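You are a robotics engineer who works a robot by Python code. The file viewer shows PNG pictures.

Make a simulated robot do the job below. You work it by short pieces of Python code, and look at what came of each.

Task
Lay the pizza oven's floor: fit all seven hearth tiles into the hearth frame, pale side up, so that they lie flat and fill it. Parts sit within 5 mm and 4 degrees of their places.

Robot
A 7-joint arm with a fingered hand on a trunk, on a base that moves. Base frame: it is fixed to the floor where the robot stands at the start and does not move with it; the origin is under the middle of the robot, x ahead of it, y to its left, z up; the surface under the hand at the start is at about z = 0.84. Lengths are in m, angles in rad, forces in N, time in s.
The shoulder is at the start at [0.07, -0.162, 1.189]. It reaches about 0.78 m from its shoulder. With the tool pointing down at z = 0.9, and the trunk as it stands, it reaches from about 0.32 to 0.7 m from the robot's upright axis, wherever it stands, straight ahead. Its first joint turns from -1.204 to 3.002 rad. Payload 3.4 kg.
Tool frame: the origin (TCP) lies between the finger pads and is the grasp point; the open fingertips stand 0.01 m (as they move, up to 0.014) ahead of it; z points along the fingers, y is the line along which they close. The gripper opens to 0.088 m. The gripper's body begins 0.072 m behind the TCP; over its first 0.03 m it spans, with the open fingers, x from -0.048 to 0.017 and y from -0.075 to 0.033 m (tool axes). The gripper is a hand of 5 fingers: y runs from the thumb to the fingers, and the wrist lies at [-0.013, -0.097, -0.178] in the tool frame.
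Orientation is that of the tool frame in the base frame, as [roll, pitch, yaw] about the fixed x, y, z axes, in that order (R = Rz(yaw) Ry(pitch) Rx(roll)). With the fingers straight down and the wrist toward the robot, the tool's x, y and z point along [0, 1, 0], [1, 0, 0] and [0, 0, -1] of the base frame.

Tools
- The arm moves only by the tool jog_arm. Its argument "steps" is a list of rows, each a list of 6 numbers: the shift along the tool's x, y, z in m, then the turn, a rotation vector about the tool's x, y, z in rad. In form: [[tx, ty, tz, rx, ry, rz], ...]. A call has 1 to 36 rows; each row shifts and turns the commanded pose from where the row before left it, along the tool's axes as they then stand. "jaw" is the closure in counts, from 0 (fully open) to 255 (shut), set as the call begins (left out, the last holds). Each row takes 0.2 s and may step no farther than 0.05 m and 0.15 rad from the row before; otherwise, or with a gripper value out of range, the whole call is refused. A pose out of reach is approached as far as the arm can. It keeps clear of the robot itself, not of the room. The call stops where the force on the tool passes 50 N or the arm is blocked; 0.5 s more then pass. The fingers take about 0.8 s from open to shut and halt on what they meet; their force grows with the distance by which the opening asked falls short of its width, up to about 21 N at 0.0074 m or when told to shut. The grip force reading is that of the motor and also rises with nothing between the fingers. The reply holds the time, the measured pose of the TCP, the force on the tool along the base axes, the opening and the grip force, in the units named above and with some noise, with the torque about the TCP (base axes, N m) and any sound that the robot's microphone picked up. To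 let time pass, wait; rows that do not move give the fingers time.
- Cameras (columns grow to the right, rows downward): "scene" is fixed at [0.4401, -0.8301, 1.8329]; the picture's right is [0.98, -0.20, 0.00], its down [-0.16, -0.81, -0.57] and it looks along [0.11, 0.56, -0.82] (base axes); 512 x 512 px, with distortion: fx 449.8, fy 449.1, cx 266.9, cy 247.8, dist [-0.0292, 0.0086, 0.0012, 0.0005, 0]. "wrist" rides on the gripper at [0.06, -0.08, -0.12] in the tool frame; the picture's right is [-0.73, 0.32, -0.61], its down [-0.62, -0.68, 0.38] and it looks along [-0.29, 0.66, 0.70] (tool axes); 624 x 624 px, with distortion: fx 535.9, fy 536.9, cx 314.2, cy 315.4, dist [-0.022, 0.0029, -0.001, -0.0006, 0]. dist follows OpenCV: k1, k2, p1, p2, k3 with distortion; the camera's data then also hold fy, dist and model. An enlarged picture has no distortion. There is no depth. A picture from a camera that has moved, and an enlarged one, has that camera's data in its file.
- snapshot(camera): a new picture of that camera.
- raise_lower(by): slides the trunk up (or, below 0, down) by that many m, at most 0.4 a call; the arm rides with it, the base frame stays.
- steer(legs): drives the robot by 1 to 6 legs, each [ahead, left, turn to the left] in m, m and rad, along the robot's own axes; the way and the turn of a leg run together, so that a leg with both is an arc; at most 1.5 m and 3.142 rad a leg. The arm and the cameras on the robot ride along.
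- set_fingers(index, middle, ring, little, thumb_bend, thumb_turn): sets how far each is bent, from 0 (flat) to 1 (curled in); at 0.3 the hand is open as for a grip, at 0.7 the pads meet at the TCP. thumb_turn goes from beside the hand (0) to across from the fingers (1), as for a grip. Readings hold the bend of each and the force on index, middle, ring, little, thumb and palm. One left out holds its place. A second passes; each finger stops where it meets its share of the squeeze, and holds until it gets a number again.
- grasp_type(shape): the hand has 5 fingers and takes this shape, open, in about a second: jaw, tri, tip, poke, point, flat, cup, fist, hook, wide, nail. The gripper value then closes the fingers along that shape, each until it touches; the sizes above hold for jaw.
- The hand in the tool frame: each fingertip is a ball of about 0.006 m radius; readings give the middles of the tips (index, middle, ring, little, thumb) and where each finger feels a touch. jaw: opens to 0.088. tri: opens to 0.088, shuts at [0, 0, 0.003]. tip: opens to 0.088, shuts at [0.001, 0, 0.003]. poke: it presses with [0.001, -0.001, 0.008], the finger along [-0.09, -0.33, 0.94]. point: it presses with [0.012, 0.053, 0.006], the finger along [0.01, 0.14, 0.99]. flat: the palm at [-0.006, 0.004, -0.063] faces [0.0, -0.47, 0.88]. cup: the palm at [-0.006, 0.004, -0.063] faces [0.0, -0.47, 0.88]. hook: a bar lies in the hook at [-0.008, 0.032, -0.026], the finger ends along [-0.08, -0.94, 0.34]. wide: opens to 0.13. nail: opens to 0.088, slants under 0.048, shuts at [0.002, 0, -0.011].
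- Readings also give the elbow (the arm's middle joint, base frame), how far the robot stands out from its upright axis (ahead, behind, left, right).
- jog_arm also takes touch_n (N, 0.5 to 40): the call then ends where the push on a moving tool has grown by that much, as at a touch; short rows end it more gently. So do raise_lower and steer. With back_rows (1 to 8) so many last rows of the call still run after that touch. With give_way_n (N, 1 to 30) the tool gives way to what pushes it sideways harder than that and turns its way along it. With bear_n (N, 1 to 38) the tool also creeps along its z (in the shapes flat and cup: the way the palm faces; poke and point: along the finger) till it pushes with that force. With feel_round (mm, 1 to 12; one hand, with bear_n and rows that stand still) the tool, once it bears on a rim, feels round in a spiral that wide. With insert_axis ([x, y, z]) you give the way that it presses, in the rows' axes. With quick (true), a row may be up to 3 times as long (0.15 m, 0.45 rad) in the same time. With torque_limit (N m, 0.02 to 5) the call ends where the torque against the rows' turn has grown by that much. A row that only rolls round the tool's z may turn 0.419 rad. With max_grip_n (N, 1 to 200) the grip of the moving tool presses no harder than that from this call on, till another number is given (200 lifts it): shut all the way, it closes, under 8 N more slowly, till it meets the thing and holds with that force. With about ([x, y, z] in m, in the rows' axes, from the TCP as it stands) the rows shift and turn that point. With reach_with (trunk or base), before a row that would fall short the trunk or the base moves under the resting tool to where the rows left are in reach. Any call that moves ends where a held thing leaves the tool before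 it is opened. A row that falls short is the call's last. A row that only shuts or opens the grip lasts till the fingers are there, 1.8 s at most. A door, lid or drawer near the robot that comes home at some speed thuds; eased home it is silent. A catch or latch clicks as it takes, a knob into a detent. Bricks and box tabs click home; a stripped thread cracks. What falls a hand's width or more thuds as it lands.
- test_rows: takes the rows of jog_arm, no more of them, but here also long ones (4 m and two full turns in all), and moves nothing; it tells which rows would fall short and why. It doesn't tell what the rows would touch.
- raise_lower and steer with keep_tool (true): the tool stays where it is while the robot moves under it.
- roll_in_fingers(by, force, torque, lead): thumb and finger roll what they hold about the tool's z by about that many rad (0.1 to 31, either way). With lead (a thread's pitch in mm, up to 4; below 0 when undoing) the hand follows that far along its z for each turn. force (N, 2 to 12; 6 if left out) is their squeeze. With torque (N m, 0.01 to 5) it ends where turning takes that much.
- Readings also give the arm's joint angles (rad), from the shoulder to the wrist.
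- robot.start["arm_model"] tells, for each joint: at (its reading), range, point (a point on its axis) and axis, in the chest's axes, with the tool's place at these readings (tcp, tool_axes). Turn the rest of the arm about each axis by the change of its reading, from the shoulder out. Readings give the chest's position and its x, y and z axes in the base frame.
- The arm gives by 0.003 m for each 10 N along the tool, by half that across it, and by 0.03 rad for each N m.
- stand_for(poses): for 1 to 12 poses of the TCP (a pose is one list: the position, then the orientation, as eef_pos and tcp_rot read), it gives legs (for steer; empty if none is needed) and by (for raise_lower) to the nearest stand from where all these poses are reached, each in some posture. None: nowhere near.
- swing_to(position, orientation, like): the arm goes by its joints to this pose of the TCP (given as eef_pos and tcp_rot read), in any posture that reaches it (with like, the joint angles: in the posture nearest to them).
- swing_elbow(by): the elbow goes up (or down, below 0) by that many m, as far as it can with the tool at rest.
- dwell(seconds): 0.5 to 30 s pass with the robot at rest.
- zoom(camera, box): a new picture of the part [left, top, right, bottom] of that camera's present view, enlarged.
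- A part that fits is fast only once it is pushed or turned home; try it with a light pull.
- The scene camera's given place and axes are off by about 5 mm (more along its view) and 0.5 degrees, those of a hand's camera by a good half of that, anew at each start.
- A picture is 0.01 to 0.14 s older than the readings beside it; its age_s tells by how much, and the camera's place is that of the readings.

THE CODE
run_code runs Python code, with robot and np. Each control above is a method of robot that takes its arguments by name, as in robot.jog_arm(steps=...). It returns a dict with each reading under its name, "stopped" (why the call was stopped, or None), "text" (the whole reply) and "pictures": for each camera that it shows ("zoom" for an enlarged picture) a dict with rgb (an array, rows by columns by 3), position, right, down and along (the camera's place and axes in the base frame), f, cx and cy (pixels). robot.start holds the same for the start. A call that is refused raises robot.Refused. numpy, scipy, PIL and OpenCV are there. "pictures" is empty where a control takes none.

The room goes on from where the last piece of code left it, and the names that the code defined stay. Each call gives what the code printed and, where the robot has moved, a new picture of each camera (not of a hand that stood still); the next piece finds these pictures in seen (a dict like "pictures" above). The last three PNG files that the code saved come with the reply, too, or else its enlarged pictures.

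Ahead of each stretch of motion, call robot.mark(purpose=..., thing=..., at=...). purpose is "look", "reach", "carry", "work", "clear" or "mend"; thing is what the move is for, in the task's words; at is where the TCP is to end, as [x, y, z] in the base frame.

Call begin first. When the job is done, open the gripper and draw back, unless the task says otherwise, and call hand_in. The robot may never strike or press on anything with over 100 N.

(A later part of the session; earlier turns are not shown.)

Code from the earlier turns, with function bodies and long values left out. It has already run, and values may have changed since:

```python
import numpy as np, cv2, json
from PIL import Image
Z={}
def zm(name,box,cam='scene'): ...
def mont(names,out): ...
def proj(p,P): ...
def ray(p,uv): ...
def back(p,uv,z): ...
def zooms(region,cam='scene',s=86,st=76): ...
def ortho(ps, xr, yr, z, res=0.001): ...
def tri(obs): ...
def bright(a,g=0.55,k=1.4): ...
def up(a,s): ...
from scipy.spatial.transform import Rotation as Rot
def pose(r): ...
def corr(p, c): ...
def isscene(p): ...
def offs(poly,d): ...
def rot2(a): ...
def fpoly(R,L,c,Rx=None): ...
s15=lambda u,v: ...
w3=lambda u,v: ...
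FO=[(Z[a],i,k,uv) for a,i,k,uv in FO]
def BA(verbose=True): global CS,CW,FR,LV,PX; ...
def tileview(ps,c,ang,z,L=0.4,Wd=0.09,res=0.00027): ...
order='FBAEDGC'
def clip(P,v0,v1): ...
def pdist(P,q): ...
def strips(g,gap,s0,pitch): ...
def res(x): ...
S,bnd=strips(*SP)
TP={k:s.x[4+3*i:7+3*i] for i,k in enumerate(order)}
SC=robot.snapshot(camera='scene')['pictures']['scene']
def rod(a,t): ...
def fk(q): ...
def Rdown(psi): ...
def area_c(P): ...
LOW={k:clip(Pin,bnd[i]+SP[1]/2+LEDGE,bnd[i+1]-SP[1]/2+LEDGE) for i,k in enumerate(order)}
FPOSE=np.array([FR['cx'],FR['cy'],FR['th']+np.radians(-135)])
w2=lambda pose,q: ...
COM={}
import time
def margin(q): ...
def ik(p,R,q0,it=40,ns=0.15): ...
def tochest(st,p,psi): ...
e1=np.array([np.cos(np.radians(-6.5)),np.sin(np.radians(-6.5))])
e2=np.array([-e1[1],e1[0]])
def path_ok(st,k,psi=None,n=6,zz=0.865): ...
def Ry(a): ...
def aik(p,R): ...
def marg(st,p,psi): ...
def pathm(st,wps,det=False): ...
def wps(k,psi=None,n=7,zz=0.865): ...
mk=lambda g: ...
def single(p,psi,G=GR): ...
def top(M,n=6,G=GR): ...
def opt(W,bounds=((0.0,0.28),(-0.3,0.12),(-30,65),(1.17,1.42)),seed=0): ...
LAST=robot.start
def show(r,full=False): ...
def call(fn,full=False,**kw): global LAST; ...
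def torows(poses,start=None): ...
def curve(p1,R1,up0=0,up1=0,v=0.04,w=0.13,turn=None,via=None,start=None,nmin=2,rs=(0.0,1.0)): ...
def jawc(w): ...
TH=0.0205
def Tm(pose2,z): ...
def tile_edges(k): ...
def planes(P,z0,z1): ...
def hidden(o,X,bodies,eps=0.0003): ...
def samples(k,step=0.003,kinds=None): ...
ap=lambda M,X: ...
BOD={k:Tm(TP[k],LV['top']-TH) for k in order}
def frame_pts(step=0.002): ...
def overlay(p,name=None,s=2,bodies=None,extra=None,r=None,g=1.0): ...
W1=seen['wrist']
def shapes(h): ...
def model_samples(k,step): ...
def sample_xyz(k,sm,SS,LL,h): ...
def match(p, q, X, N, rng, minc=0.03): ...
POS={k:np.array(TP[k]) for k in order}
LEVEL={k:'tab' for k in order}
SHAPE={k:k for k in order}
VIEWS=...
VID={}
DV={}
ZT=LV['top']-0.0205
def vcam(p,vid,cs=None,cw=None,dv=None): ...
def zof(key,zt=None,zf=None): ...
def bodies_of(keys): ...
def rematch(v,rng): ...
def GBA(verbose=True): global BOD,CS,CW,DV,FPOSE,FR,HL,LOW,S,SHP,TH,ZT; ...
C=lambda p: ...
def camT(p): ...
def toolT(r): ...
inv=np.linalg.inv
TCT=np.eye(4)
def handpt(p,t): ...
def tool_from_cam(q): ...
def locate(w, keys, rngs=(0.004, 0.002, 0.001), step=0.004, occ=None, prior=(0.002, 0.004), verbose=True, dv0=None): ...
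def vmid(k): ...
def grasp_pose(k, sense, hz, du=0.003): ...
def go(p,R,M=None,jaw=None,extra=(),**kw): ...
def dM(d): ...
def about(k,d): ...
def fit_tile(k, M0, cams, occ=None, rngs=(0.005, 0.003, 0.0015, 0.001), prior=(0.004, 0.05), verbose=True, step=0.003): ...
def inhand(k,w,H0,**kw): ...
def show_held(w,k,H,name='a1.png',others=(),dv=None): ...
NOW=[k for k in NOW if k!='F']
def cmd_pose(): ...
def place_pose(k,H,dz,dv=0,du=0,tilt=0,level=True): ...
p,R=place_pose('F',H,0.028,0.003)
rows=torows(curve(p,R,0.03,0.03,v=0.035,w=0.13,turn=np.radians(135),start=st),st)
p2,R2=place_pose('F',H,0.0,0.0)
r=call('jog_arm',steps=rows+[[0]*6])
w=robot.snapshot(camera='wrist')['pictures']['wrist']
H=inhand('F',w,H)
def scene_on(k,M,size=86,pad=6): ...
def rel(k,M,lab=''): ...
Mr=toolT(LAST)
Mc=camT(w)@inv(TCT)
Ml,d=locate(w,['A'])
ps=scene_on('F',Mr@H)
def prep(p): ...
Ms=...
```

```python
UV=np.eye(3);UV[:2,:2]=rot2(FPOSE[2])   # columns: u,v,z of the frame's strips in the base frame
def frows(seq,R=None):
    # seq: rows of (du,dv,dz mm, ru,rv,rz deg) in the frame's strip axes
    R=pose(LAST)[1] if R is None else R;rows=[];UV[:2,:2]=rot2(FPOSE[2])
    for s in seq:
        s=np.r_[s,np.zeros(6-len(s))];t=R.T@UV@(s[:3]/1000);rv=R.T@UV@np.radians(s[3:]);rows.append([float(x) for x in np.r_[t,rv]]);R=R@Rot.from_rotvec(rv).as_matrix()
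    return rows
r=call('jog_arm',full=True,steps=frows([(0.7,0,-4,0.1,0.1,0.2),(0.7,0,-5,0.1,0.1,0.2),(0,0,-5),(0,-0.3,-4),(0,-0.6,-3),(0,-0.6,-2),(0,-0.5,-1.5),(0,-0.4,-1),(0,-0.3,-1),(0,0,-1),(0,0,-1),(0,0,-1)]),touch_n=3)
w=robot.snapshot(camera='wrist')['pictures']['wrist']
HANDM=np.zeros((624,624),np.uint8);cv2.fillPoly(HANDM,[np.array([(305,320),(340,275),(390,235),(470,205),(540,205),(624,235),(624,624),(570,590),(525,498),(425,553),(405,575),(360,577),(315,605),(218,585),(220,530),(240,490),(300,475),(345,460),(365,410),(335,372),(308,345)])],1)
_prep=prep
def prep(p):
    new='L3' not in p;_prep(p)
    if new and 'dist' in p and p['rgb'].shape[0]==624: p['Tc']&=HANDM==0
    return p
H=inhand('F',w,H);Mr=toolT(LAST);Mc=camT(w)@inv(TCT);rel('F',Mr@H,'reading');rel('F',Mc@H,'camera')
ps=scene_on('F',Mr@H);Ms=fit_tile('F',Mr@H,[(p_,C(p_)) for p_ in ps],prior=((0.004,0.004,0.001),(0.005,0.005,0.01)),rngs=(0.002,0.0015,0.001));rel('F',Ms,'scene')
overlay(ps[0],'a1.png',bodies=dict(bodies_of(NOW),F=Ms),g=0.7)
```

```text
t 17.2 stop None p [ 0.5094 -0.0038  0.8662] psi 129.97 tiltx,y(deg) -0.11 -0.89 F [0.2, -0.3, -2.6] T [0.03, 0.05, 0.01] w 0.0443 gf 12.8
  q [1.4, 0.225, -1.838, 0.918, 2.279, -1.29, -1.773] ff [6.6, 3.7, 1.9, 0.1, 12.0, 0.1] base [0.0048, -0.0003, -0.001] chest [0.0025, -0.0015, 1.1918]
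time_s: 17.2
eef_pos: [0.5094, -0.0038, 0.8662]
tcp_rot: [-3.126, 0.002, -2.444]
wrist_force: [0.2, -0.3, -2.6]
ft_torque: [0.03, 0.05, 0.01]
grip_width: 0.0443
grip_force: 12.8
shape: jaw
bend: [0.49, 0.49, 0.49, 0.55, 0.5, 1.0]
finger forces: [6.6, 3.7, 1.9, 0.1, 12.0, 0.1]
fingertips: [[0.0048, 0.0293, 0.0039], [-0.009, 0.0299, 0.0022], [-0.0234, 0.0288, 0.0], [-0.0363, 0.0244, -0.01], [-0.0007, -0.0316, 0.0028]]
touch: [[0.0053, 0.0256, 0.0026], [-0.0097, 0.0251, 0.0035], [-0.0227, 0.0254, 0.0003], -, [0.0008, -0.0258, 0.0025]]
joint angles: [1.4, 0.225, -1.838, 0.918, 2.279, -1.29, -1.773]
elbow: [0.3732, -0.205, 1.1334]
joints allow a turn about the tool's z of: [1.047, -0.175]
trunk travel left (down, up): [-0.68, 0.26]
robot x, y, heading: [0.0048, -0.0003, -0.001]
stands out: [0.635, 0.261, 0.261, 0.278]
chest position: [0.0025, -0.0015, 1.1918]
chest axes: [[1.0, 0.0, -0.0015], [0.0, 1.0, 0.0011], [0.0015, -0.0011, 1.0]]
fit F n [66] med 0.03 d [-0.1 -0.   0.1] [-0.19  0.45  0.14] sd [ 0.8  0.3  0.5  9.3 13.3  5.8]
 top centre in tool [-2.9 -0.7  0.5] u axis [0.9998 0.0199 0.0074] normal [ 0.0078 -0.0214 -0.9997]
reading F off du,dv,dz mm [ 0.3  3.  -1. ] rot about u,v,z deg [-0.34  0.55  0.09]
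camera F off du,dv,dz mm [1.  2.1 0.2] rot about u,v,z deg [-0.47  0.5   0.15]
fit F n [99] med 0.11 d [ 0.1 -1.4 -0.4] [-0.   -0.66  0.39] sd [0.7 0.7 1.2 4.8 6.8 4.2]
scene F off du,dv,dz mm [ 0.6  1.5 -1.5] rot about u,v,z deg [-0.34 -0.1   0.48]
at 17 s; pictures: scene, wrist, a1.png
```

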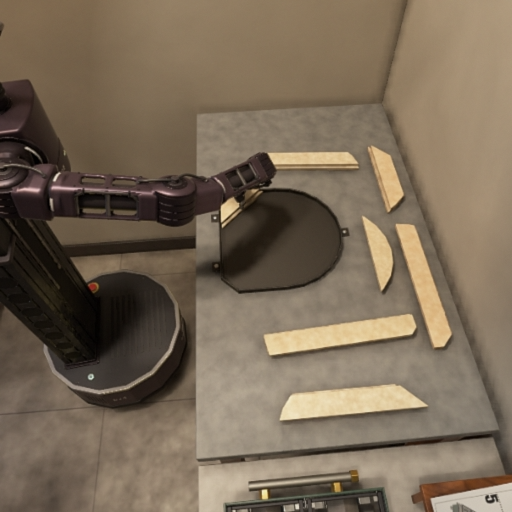

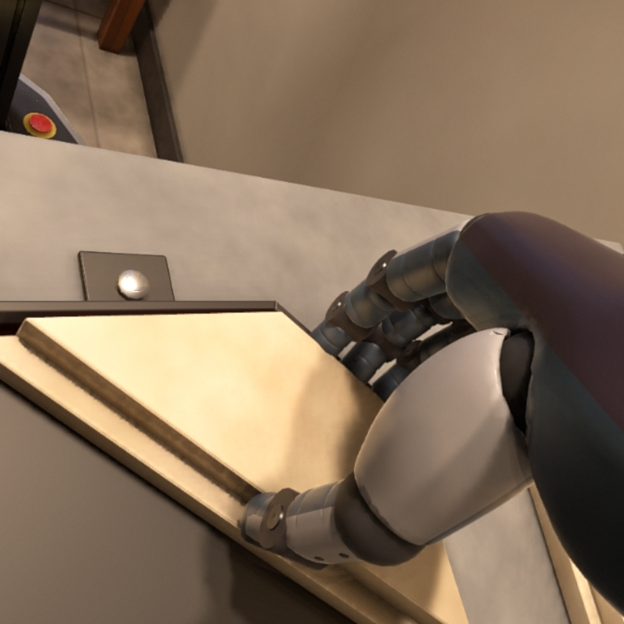

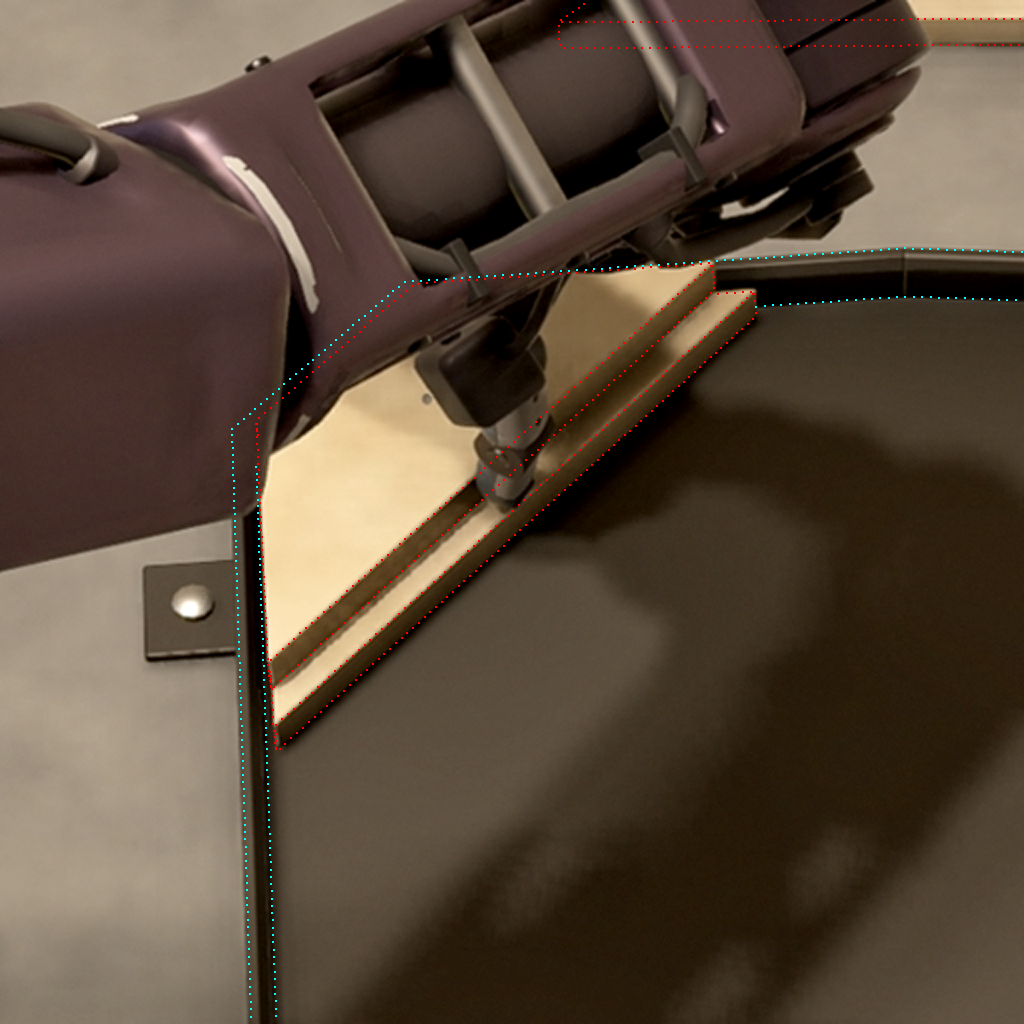

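```python
WF_a=w;PSF_a=ps
r=call('jog_arm',steps=frows([(0,-0.8,-0.7)]*6),touch_n=3);print(r['text'][:200],r['touch'])
w=robot.snapshot(camera='wrist')['pictures']['wrist']
H=inhand('F',w,H);Mr=toolT(LAST);Mc=camT(w)@inv(TCT);rel('F',Mr@H,'reading');rel('F',Mc@H,'camera')
ps=scene_on('F',Mr@H);Ms=fit_tile('F',Mr@H,[(p_,C(p_)) for p_ in ps],prior=((0.004,0.004,0.001),(0.005,0.005,0.01)),rngs=(0.002,0.0015,0.001));rel('F',Ms,'scene')
```

```text
t 18.2 stop stopped in row 3: the force on the tool changed by as much as was asked; the commanded pose now lies on the row's line, as far along as the tool got p [ 0.5092 -0.0034  0.866 ] psi 129.97 tiltx,y(deg) -0.11 -0.78 F [-0.3, -0.4, -0.2] T [0.02, 0.0, 0.04] w 0.0447 gf 12.1
  q [1.398, 0.225, -1.834, 0.916, 2.278, -1.292, -1.773] ff [7.8, 3.6, 1.6, 0.0, 12.5, 0.0] base [0.0048, -0.0003, -0.001] chest [0.0024, -0.0017, 1.1917]
time_s: 18.2
eef_pos: [0.5092, -0.0034, 0.866]
tcp_rot: [-3.128, 0.002, -2.444]
wrist_force: [-0.3, -0.4, -0.2]
ft_torque: [0.02, 0.0, 0.04]
grip_width: 0.0447
grip_force: 12.1
shape: jaw
bend: [0.5,  [[0.005, 0.025, 0.0039], [-0.0095, 0.0253, 0.0032], [-0.0229, 0.0244, -0.0005], None, [0.001, -0.0268, 0.0022]]
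fit F n [65] med 0.04 d [0.1 0.4 0.1] [-0.21  0.11  0.04] sd [ 0.8  0.3  0.5  9.4 13.2  5.7]
 top centre in tool [-2.9 -1.1  0.4] u axis [0.9998 0.0193 0.0092] normal [ 0.0097 -0.0251 -0.9996]
reading F off du,dv,dz mm [ 0.2  2.8 -1.1] rot about u,v,z deg [-0.67  0.66  0.13]
camera F off du,dv,dz mm [0.9 1.9 0.1] rot about u,v,z deg [-0.75  0.63  0.22]
fit F n [100] med 0.09 d [ 0.1 -1.4 -0.5] [ 0.01 -0.86  0.57] sd [0.7 0.7 1.3 4.8 7.1 4.2]
scene F off du,dv,dz mm [ 0.6  1.3 -1.6] rot about u,v,z deg [-0.66 -0.2   0.7 ]
at 18 s; pictures: scene, wrist, 101_zoom.png
```

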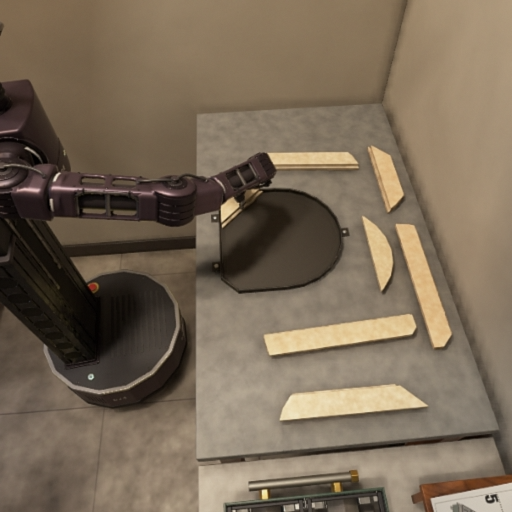

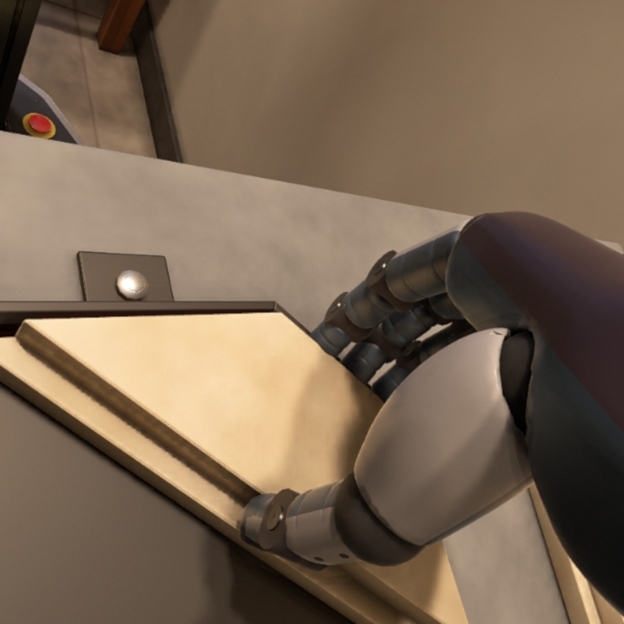

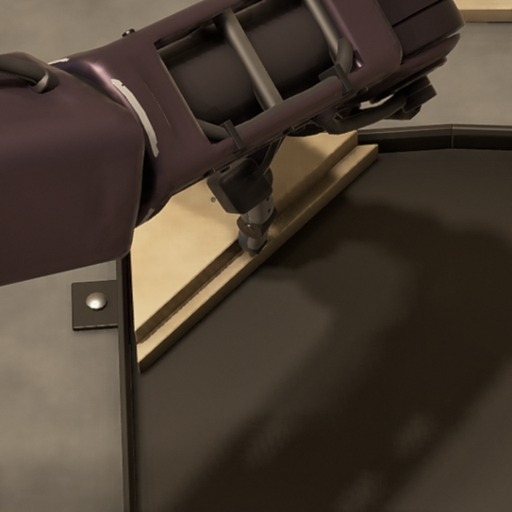

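```python
r=call('jog_arm',steps=frows([(-0.2,-1.0,0.1)]*2+[(0,-1.0,0)]*3),touch_n=6);print(r['touch'])
w=robot.snapshot(camera='wrist')['pictures']['wrist']
def check(k,H,w=None,img=None,others=None,pr=(0.005,0.005,0.01)):
    w=w or robot.snapshot(camera='wrist')['pictures']['wrist']
    H=inhand(k,w,H,rngs=(0.003,0.0015,0.001));Mr=toolT(LAST);Mc=camT(w)@inv(TCT);rel(k,Mr@H,'reading');rel(k,Mc@H,'camera ')
    ps=scene_on(k,Mr@H);Ms=fit_tile(k,Mr@H,[(p_,C(p_)) for p_ in ps],occ=bodies_of(NOW),prior=((0.004,0.004,0.001),pr),rngs=(0.003,0.002,0.0015,0.001));rel(k,Ms,'scene  ')
    return H,Ms,w,ps
H,Ms,w,ps=check('F',H,w);overlay(ps[0],'a1.png',bodies=dict(bodies_of(NOW),F=Ms),g=0.7)
```

```text
t 19.8 stop None p [ 0.5071 -0.0008  0.868 ] psi 129.97 tiltx,y(deg) -0.11 -1.07 F [2.9, -4.4, -1.3] T [-0.01, 0.0, 0.03] w 0.0443 gf 11.5
  q [1.403, 0.229, -1.834, 0.941, 2.271, -1.279, -1.754] ff [15.2, 2.8, 1.1, 0.0, 13.8, 0.0] base [0.0048, -0.0003, -0.001] chest [0.0018, -0.0021, 1.1927]
[[0.0044, 0.0242, 0.0054], [-0.0087, 0.0237, 0.0037], [-0.0229, 0.0238, -0.0005], None, [-0.0002, -0.0279, 0.0033]]
fit F n [86] med 0.05 d [-0.1  1.2 -0.3] [ 0.13 -0.71  0.58] sd [ 0.2  0.2  0.5  8.6 10.5  4.5]
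 top centre in tool [-3.  -2.2  0.7] u axis [ 1.      0.0088 -0.0029] normal [-0.0027 -0.0229 -0.9997]
reading F off du,dv,dz mm [0.4 0.8 0.6] rot about u,v,z deg [-0.25 -0.04  0.71]
camera  F off du,dv,dz mm [0.2 0.1 0.5] rot about u,v,z deg [-0.25 -0.    0.78]
fit F n [99] med 0.1 d [ 0.3 -0.2 -0.1] [-0.06 -0.07  0.05] sd [0.6 0.6 0.9 5.  3.8 2.6]
scene   F off du,dv,dz mm [0.7 0.5 0.4] rot about u,v,z deg [-0.3  -0.12  0.77]
at 20 s; pictures: scene, wrist, a1.png
```

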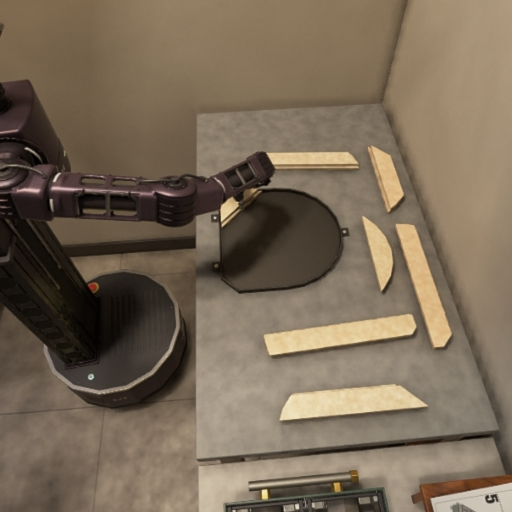

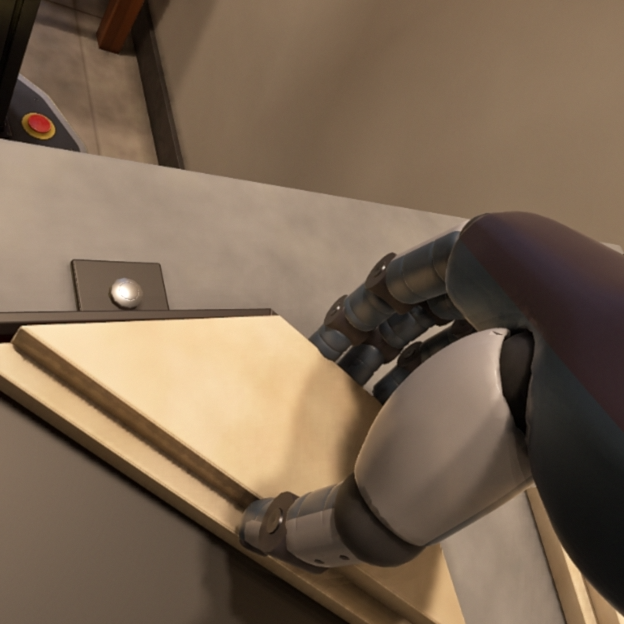

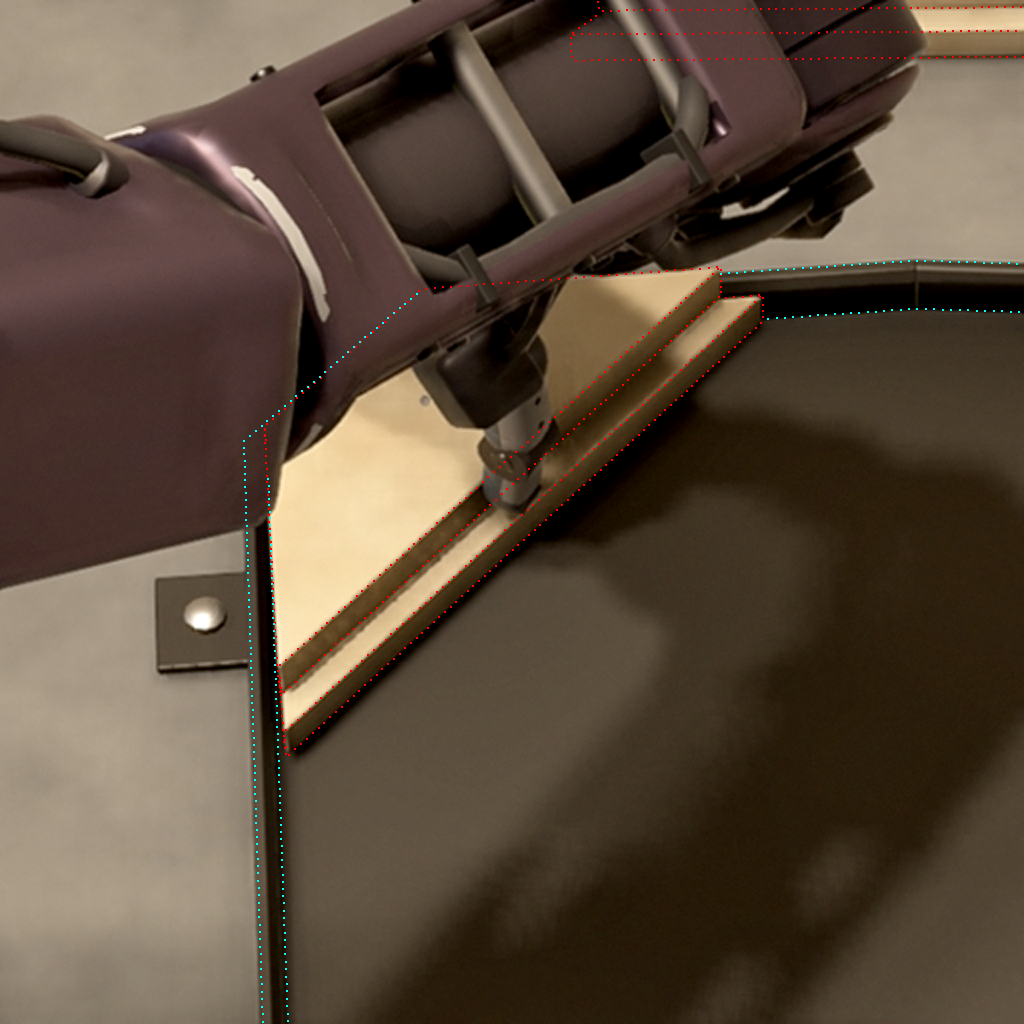

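```python
robot.mark(purpose='clear',thing='first hearth tile',at=[0.515,-0.005,0.925])
r=call('jog_arm',steps=frows([(0,0,0.3),(0,0,0.3),(0,0,0.5),(0,0,3),(0,1,8),(0,2,14),(0,3,16),(0,3,12),(0,1,4)]),jaw=jawc(0.064))
for k in order: TP[k]=POS[k]
for g in [(0.30,0.10,0,1.25),(0.32,0.10,0,1.28),(0.34,0.08,0,1.3),(0.32,0.1,10,1.3),(0.30,0.1,10,1.3),(0.34,0.08,8,1.33),(0.33,0.06,10,1.3),(0.3,0.1,20,1.33),(0.32,0.05,20,1.33),(0.28,0.1,25,1.33)]:
    print(g,'B',round(pathm(mk(g),wps('B')),2),'A',round(pathm(mk(g),wps('A')),2),'leg',round(np.hypot(0.45-g[0],0.36-g[1]),3),'hand rides to',np.round(mk(g)[:2]+rot2(mk(g)[2])@np.array(r['eef_pos'][:2]),2))
```

```text
t 23.6 stop None p [ 0.5137 -0.0065  0.9239] psi 130.14 tiltx,y(deg) -0.17 -0.89 F [-0.2, -0.1, -0.8] T [0.0, -0.02, -0.02] w 0.064 gf 0.1
  q [1.492, 0.274, -1.777, 1.007, 2.271, -1.361, -1.682] ff [0.0, 0.1, 0.1, 0.0, 0.0, 0.1] base [0.0048, -0.0003, -0.001] chest [0.0017, -0.0017, 1.1924]
(0.3, 0.1, 0, 1.25) B 0.33 A 0.36 leg 0.3 hand rides to [0.82 0.06]
(0.32, 0.1, 0, 1.28) B 0.34 A 0.36 leg 0.291 hand rides to [0.84 0.06]
(0.34, 0.08, 0, 1.3) B 0.33 A 0.35 leg 0.301 hand rides to [0.86 0.03]
(0.32, 0.1, 10, 1.3) B 0.31 A 0.33 leg 0.291 hand rides to [0.84 0.15]
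(0.3, 0.1, 10, 1.3) B 0.38 A 0.4 leg 0.3 hand rides to [0.82 0.15]
(0.34, 0.08, 8, 1.33) B 0.36 A 0.37 leg 0.301 hand rides to [0.86 0.11]
(0.33, 0.06, 10, 1.3) B 0.28 A 0.3 leg 0.323 hand rides to [0.84 0.11]
(0.3, 0.1, 20, 1.33) B 0.4 A 0.42 leg 0.3 hand rides to [0.79 0.23]
(0.32, 0.05, 20, 1.33) B 0.34 A 0.35 leg 0.336 hand rides to [0.81 0.18]
(0.28, 0.1, 25, 1.33) B 0.44 A 0.46 leg 0.311 hand rides to [0.76 0.28]
at 24 s; pictures: scene, wrist
```

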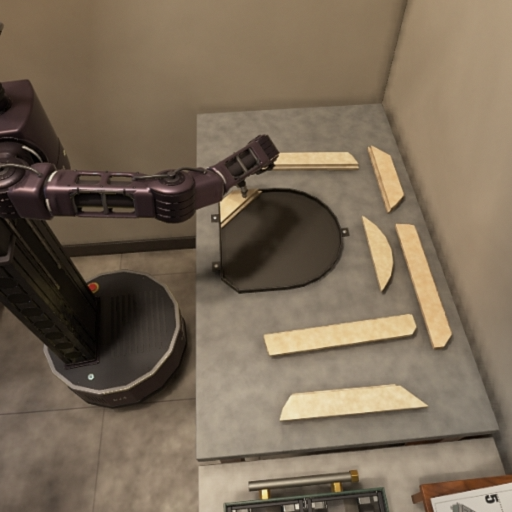

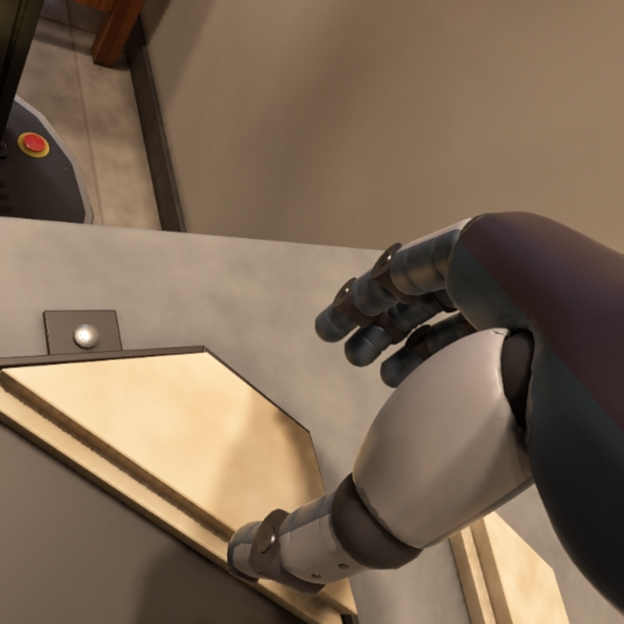

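```python
W2=seen['wrist'];VID[id(W2)]='w2'
for uv in [(16,1226),(60,1160)]:
    X=back(C(W1),np.array(uv)/2.,0.0);print('leg foot d,l',X[:2]@e1,X[:2]@e2)
X=back(C(SC),np.array([197,459.]),ZT);print('SW corner',X[:2]@e1,X[:2]@e2);X=back(C(SC),np.array([197,114.]),ZT);print('NW corner',X[:2]@e1,X[:2]@e2)
X=back(C(W2),np.array([164,228.]),0.0);print('skirting',X[:2]@e1,X[:2]@e2)
POS['F_']=FPOSE.copy();LEVEL['F_']='floor';SHAPE['F_']='F';NOW=NOW+['F_']
ps=scene_on('F',Tm(FPOSE,FR['zf']))
VIEWS+=[dict(pics=[W2],tiles=['F_','A'],id='w2',step=0.003),dict(pics=ps,tiles=['F_'],id=None,step=0.003)]
zm('c1',[150,300,254,404],'wrist');zm('c2',[260,380,364,484],'wrist');mont(['c1','c2'],'a1.png')
```

```text
leg foot d,l 0.4386139863559361 -0.5378904896894885
leg foot d,l 0.4898612830344974 -0.537827512878886
SW corner 0.40499507644319066 -0.6022009452854776
NW corner 0.3984631436791416 0.4718420804688831
skirting -0.11455944867960484 0.5171470416937691
c1 {'position': array([ 0.5165, -0.1049,  1.0458]), 'right': array([0.3414, 0.7209, 0.6031]), 'down': array([ 0.9202, -0.1256, -0.3707]), 'along': array([-0.1915,  0.6816, -0.7063]), 'f': 3202.5, 'cx': 983.5, 'cy': 92.7, 'age_s': 0.027, 'rgb': (624, 624, 3)}
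c2 {'position': array([ 0.5165, -0.1049,  1.0458]), 'right': array([0.3414, 0.7209, 0.6031]), 'down': array([ 0.9202, -0.1256, -0.3707]), 'along': array([-0.1915,  0.6816, -0.7063]), 'f': 3202.5, 'cx': 324.8, 'cy': -385.5, 'age_s': 0.027, 'rgb': (624, 624, 3)}
at 24 s; pictures: c1.png, c2.png, a1.png
```

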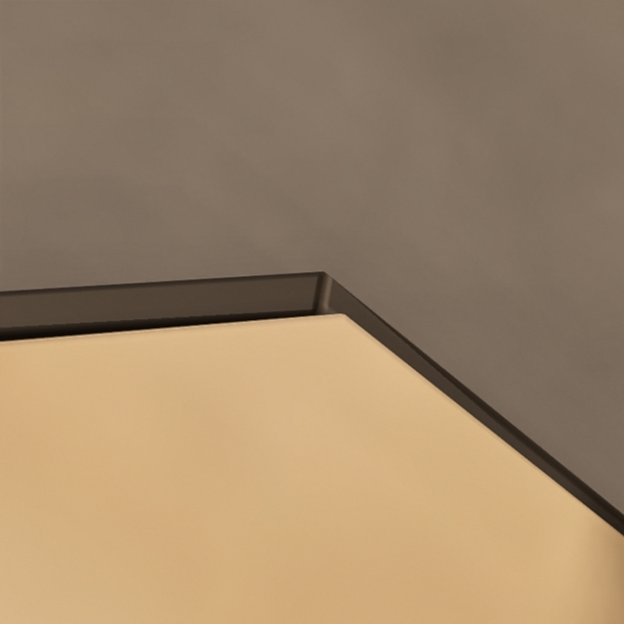

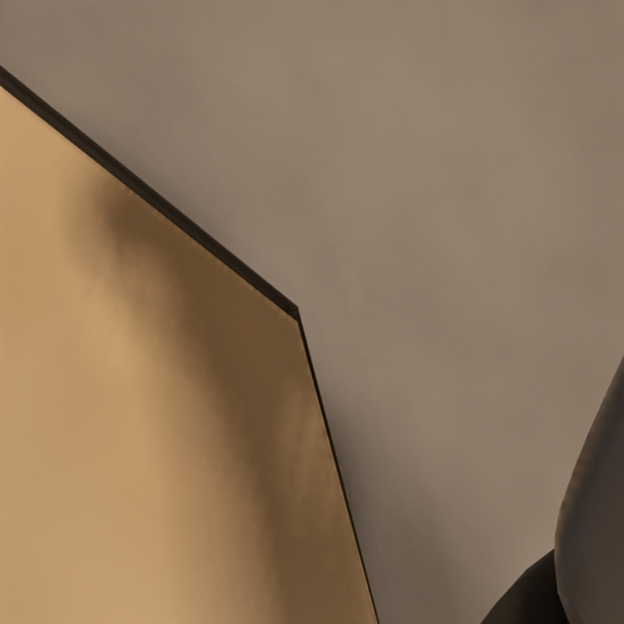

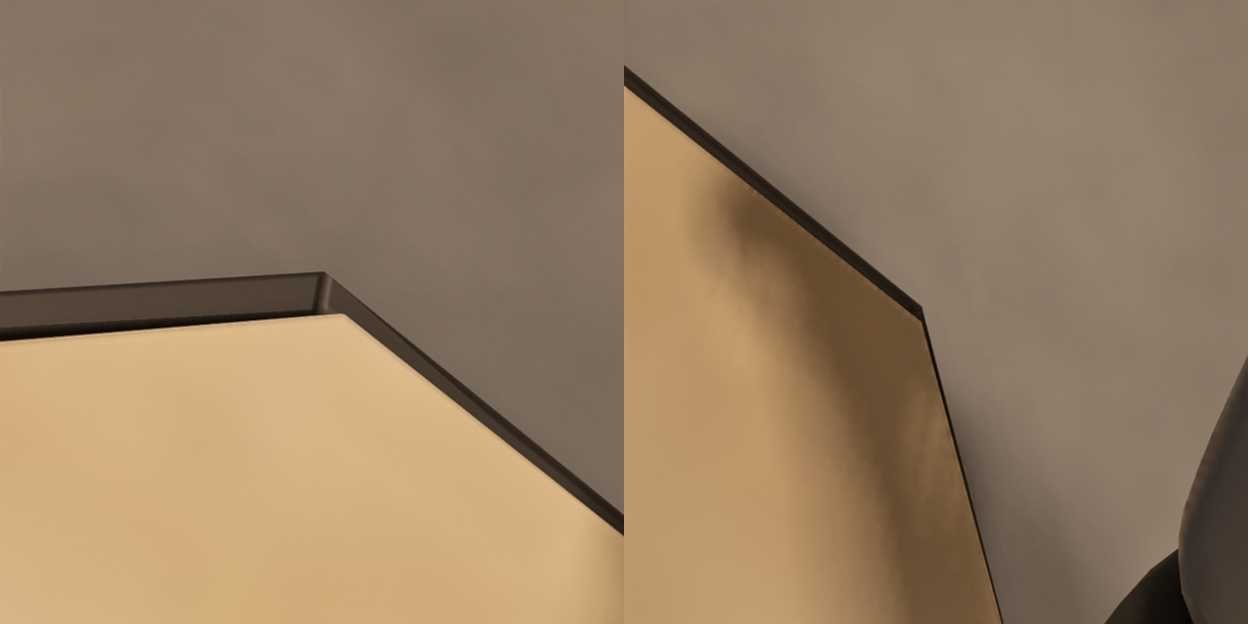

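```python
VID[id(Z['c1'])]=VID[id(Z['c2'])]='w2'
FO+=[(Z['c1'],15,'t',(325,271)),(Z['c2'],16,'t',(298,305))]
DV['w2']=np.zeros(6)
t0=time.time()
for rng in (0.0025,0.0012):
    for v in (VIEWS if rng<0.002 else VIEWS[-2:]): rematch(v,rng)
    GBA(rng<0.0015)
rel('F',Tm(POS['F_'],FR['zf']),'laid');print(time.time()-t0, tool_from_cam(C(W2))[:3,3],LAST['eef_pos'])
overlay(W2,'a1.png',r=LAST)
```

```text
CS [ 0.0048 -0.0023  0.001  -0.004  -0.0044 -0.0014] CW [-0.002  -0.0016 -0.004   0.0053 -0.0063 -0.0011]
{'cx': 0.6179, 'cy': -0.1333, 'th': -0.109, 'R': 0.1601, 'L': 0.1601, 'c': 0.0401, 'Rx': 0.1601, 'w': 0.0047, 'zf': 0.8463, 'zt': 0.8587}
{'g': 0.0007, 'gap': 0.0012, 's0': -0.1455, 'pitch': 0.0502, 'ledge': 0.0072, 'TH': 0.0203, 'HL': 0.0091} ZT 0.8421676503040222 sd 0.0010033927786170383 [0.0006 0.0007]
{'w0': [0.1, -0.0, 2.0, -0.1, 1.2, -0.6], 'w1': [-0.6, 0.2, -0.6, 1.0, -0.8, 0.1], 'w1b': [0.1, -1.5, -0.8, 0.4, 0.1, 0.3], 'w2': [-0.2, 0.1, -0.2, -0.2, -1.5, -0.1]}
{(0, 'A'): (144, 0.07), (0, 'B'): (98, 0.08), (0, 'C'): (60, 0.03), (0, 'D'): (166, 0.04), (0, 'F'): (55, 0.06), (0, 'E'): (115, 0.08), (0, 'G'): (118, 0.06), (1, 'B'): (96, 0.41), (1, 'A'): (93, 0.2), (1, 'E'): (17, 0.14), (1, 'D'): (15, 0.36), (1, 'G'): (19, 0.07), (1, 'C'): (15, 0.26), (2, 'F'): (81, 0.05), (2, 'E'): (153, 0.08), (2, 'G'): (100, 0.06), (3, 'F'): (82, 0.05), (3, 'E'): (152, 0.07), (3, 'G'): (96, 0.07), (4, 'F_'): (109, 0.07), (4, 'A'): (52, 0.08), (5, 'F_'): (144, 0.06)}
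laid F off du,dv,dz mm [1.2 0.3 0. ] rot about u,v,z deg [0.   0.   0.53]
15.113419532775879 [ 0.5126 -0.0069  0.9245] [0.5137, -0.0065, 0.9239]
at 24 s; pictures: a1.png
```

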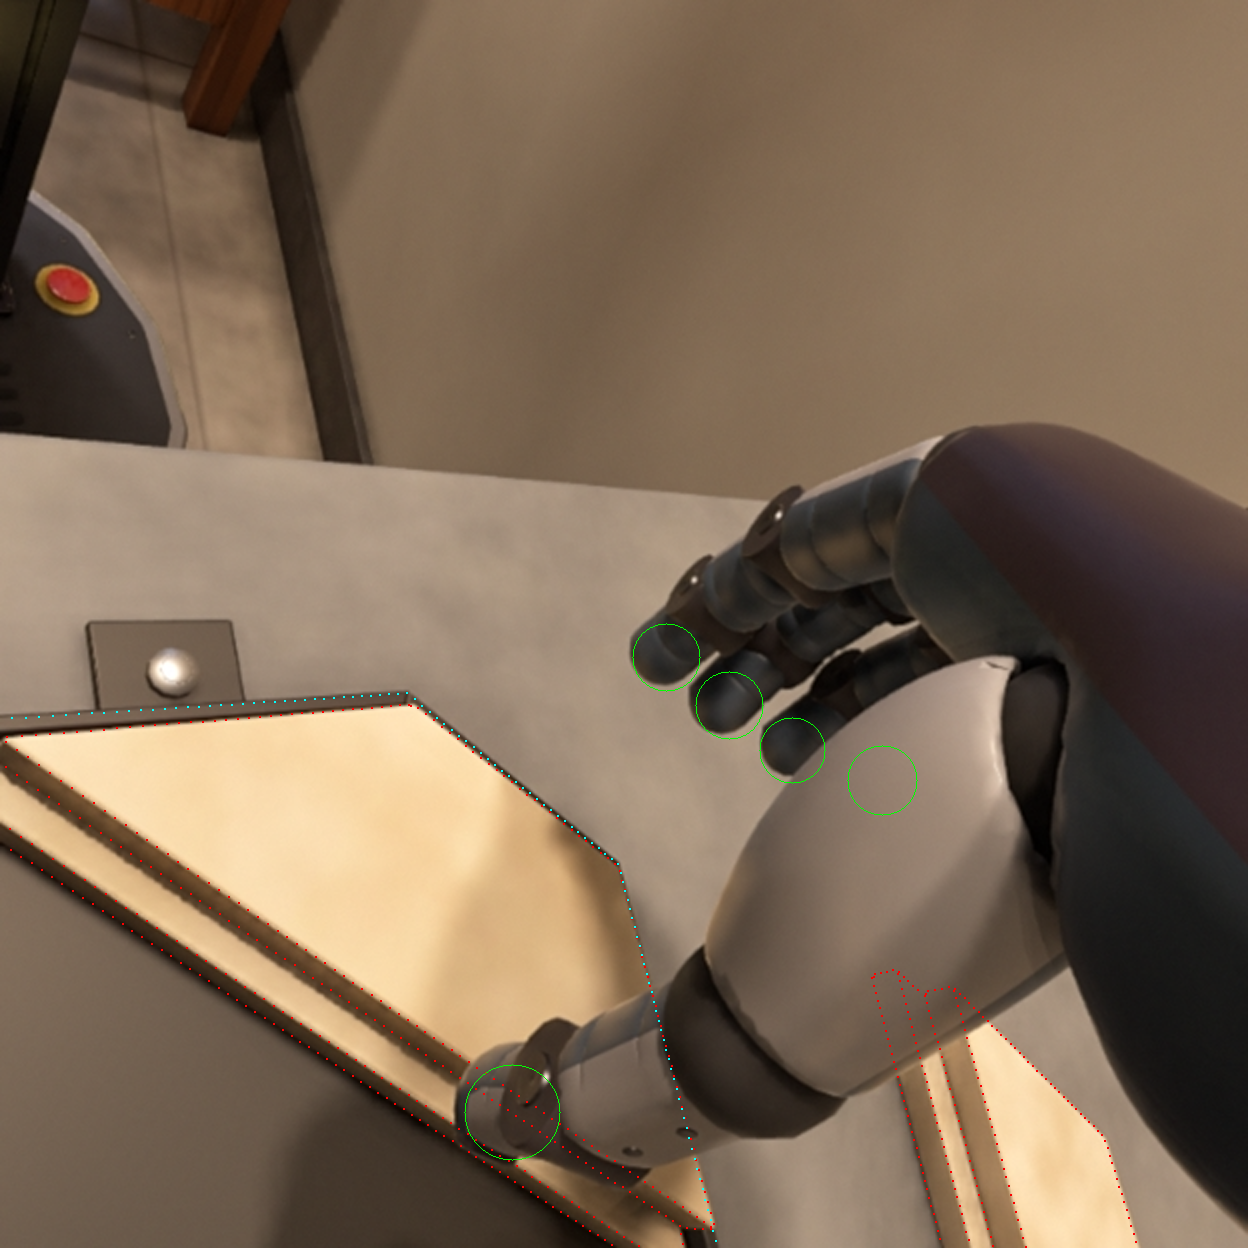

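```python
for k in order: TP[k]=POS[k]
for z in (1.19,1.25,1.3):
    rs=[]
    for d in (0.26,0.28,0.30,0.32):
        for l in (0.05,0.1,0.14):
            for h in (0,8):
                g=(d,l,h,z);rs.append((round(float(min(pathm(mk(g),wps('B')),pathm(mk(g),wps('A')))),2),g))
    print(sorted(rs,reverse=True)[:5])
for x in pathm(mk((0.30,0.12,0,1.28)),wps('B'),True): print(round(x[0],2),round(x[1]),np.round(x[2],2))
```

```text
[(0.33, (0.26, 0.14, 0, 1.19)), (0.32, (0.26, 0.1, 0, 1.19)), (0.27, (0.28, 0.05, 0, 1.19)), (0.26, (0.28, 0.14, 0, 1.19)), (0.26, (0.26, 0.14, 8, 1.19))]
[(0.4, (0.28, 0.14, 0, 1.25)), (0.4, (0.26, 0.14, 8, 1.25)), (0.39, (0.26, 0.1, 8, 1.25)), (0.35, (0.3, 0.05, 0, 1.25)), (0.34, (0.28, 0.14, 8, 1.25))]
[(0.48, (0.28, 0.14, 8, 1.3)), (0.44, (0.3, 0.14, 0, 1.3)), (0.41, (0.3, 0.14, 8, 1.3)), (0.4, (0.32, 0.14, 0, 1.3)), (0.39, (0.32, 0.1, 0, 1.3))]
0.5 70 [ 1.26  0.16 -2.    0.75  0.97 -0.66  1.25]
0.69 80 [ 1.31  0.55 -1.82  1.43  0.78 -0.73  1.04]
0.77 85 [ 1.19  0.76 -1.69  1.69  0.9  -0.65  0.54]
0.66 80 [ 1.22  0.9  -1.78  1.85  1.21 -0.54 -0.02]
0.53 75 [ 1.28  0.99 -1.9   1.98  1.56 -0.54 -0.63]
0.41 70 [ 1.36  1.03 -2.06  2.1   1.73 -0.62 -1.07]
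0.42 70 [ 1.13  1.   -2.01  2.1   1.62 -0.76 -1.37]
at 24 s; pictures: none, as the robot has not moved
```

```python
def steer_to(g,**kw):
    bx,by,h=LAST['robot x, y, heading'];t=mk(g);dh=t[2]-h;dl=(np.array(t[:2])-[bx,by])@rot2(h)
    if abs(dh)>1e-3:
        A=np.array([[np.sin(dh),np.cos(dh)-1],[1-np.cos(dh),np.sin(dh)]])/dh;dl=np.linalg.solve(A,dl)
    print('leg',dl,dh,'to',np.round(t,3));return call('steer',legs=[[float(dl[0]),float(dl[1]),float(dh)]],**kw)
pB,RB=grasp_pose('B',-1,0.0195)
robot.mark(purpose='reach',thing='second hearth tile',at=[float(x) for x in pB])
r=steer_to((0.283,0.11,0,1.19),full=True)
```

```text
leg [0.2888 0.0778] 0.001 to [0.294 0.077 0.    1.19 ]
t 26.0 stop None p [0.7995 0.0757 0.9234] psi 130.25 tiltx,y(deg) -0.06 -0.84 F [0.7, 0.4, 0.5] T [0.0, 0.0, 0.0] w 0.064 gf 0.0
  q [1.492, 0.272, -1.777, 1.004, 2.272, -1.363, -1.684] ff [0.1, 0.0, 0.0, 0.0, 0.0, 0.0] base [0.2829, 0.0819, 0.005] chest [0.287, 0.0793, 1.1928]
time_s: 26.0
eef_pos: [0.7995, 0.0757, 0.9234]
tcp_rot: [-3.127, 0.001, -2.439]
wrist_force: [0.7, 0.4, 0.5]
ft_torque: [0.0, 0.0, 0.0]
grip_width: 0.064
grip_force: 0.0
shape: jaw
bend: [0.41, 0.41, 0.41, 0.44, 0.41, 0.99]
finger forces: [0.1, 0.0, 0.0, 0.0, 0.0, 0.0]
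fingertips: [[0.0053, 0.0383, 0.0034], [-0.0091, 0.0386, 0.0025], [-0.023, 0.0383, 0.0003], [-0.0347, 0.0358, -0.0111], [0.0, -0.0393, 0.0025]]
joint angles: [1.492, 0.272, -1.777, 1.004, 2.272, -1.363, -1.684]
elbow: [0.6603, -0.1376, 1.1632]
trunk travel left (down, up): [-0.679, 0.261]
robot x, y, heading: [0.2829, 0.0819, 0.005]
stands out: [0.641, 0.261, 0.261, 0.291]
chest position: [0.287, 0.0793, 1.1928]
chest axes: [[1.0, 0.0028, -0.0019], [-0.0028, 1.0, 0.0009], [0.0019, -0.0009, 1.0]]
at 26 s; pictures: scene, wrist
```

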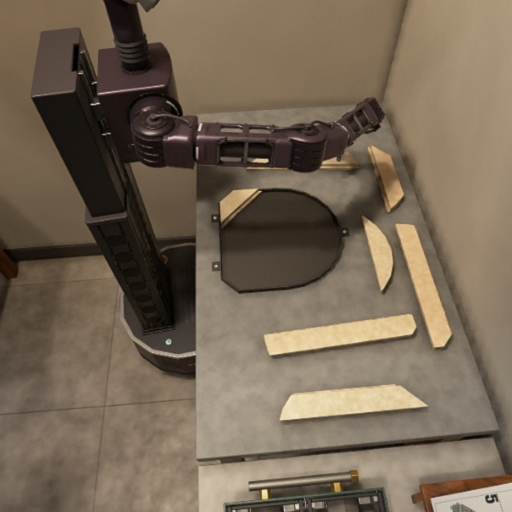

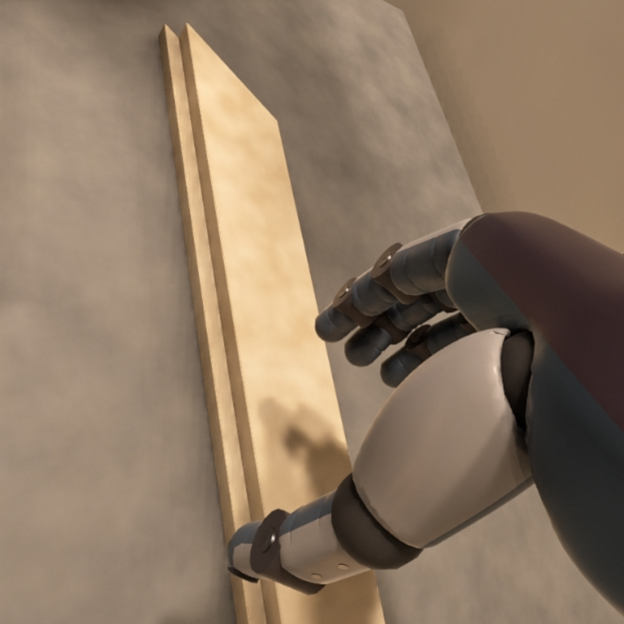

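```python
w=seen['wrist'];M,d=locate(w,['A']);print(LAST['eef_pos'])
def addview(w,name,keys,d=None,step=0.004):
    VID[id(w)]=name;DV[name]=np.zeros(6) if d is None else d;VIEWS.append(dict(pics=[w],tiles=list(keys),id=name,step=step));rematch(VIEWS[-1],0.0012)
addview(w,'w3',['A'],d)
st=cmd_pose();print(st[0])
rows=torows(curve(pB+[0,0,0.04],RB,0.0,0.02,turn=np.radians(-136),start=st,rs=(0,0.85),w=0.14),st)
print(len(rows),robot.test_rows(steps=rows+[[0,0,0.04,0,0,0]])['text'])
```

```text
locate dv [ 0.4 -0.4  1.2 -0.3 -1.9  2.4] n {'A': 182} med 0.09 sd [0.9 1.2 0.8 3.1 3.3 1.3] tool [0.7983 0.0756 0.9234]
[0.7995, 0.0757, 0.9234]
[0.7989 0.075  0.9234]
20 every row is in reach
fingertips at the last pose, as now bent (base frame): [[1.014, 0.016, 0.86], [1.012, 0.002, 0.86], [1.011, -0.012, 0.863], [1.007, -0.023, 0.874], [0.936, 0.019, 0.859]]
at 26 s; pictures: scene, wrist
```

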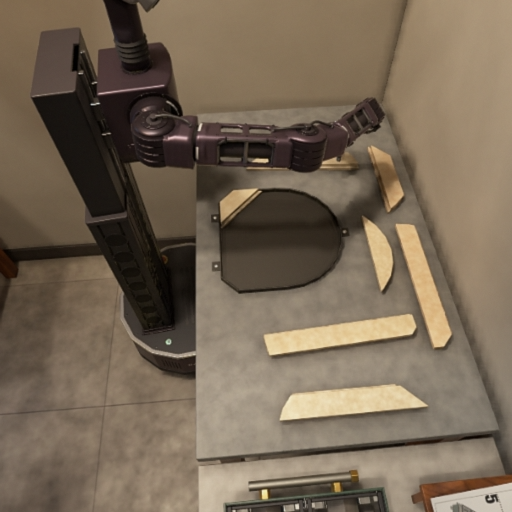

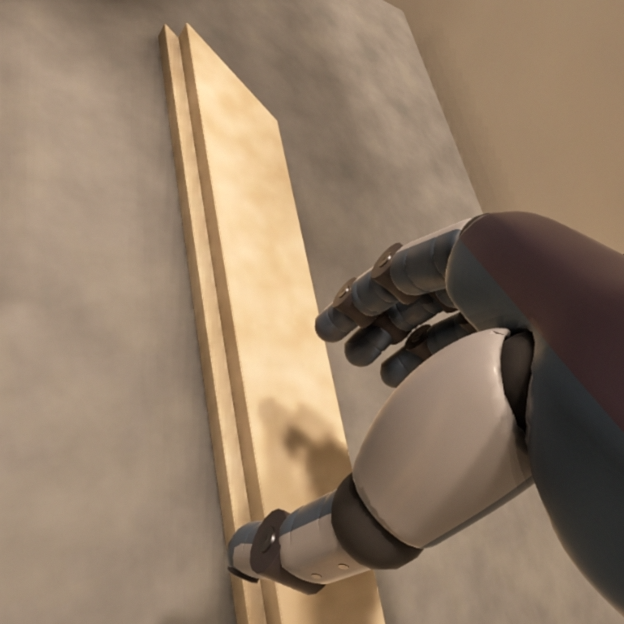

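```python
st=cmd_pose();pB,RB=grasp_pose('B',-1,0.0195)
ps_=curve(pB+[0,0,0.03],RB,0.0,0.03,turn=np.radians(-136),start=st,rs=(0,0.9),w=0.14)[:-1]+[(pB+[0,0,z],RB) for z in (0.026,0.018,0.010,0.004,0.001)]
r=call('jog_arm',steps=torows(ps_,st),jaw=jawc(0.065))
w=robot.snapshot(camera='wrist')['pictures']['wrist'];M,d=locate(w,['B','D','C']);print(pB);print(ap(inv(BOD['B'])@M,np.array(r['fingertips'])),'\n',S['B'][:,1].min(),S['B'][:,1].max(),COM['B'])
print(ap(inv(BOD['B'])@toolT(r),np.array(r['fingertips'])))
```

```text
t 31.0 stop None p [0.9747 0.0138 0.862 ] psi -6.23 tiltx,y(deg) -0.00 -0.09 F [0.2, 0.4, -0.3] T [-0.01, -0.01, 0.01] w 0.065 gf 0.1
  q [1.491, 0.138, -2.121, 0.791, 1.288, -0.709, 1.114] ff [0.1, 0.0, 0.0, 0.0, 0.0, 0.1] base [0.283, 0.0819, 0.005] chest [0.2873, 0.0782, 1.185]
locate dv [-0.6  0.1 -1.8 -1.  -0.6 -1.5] n {'B': 72} med 0.09 sd [0.8 0.6 0.3 3.3 3.6 1.8] tool [0.9735 0.0147 0.8629]
[0.975  0.0153 0.8617]
[[ 0.008  -0.1573  0.0173]
 [-0.0064 -0.1576  0.0181]
 [-0.0207 -0.1579  0.0198]
 [-0.032  -0.1548  0.0317]
 [ 0.0028 -0.0797  0.0183]] 
 -0.14493196310645406 -0.0958988427237762 [ 0.0006 -0.1145]
[[ 0.0073 -0.1586  0.0164]
 [-0.0071 -0.1589  0.0173]
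 [-0.0214 -0.1592  0.019 ]
 [-0.0327 -0.156   0.0309]
 [ 0.0021 -0.081   0.0174]]
at 31 s; pictures: scene, wrist
```

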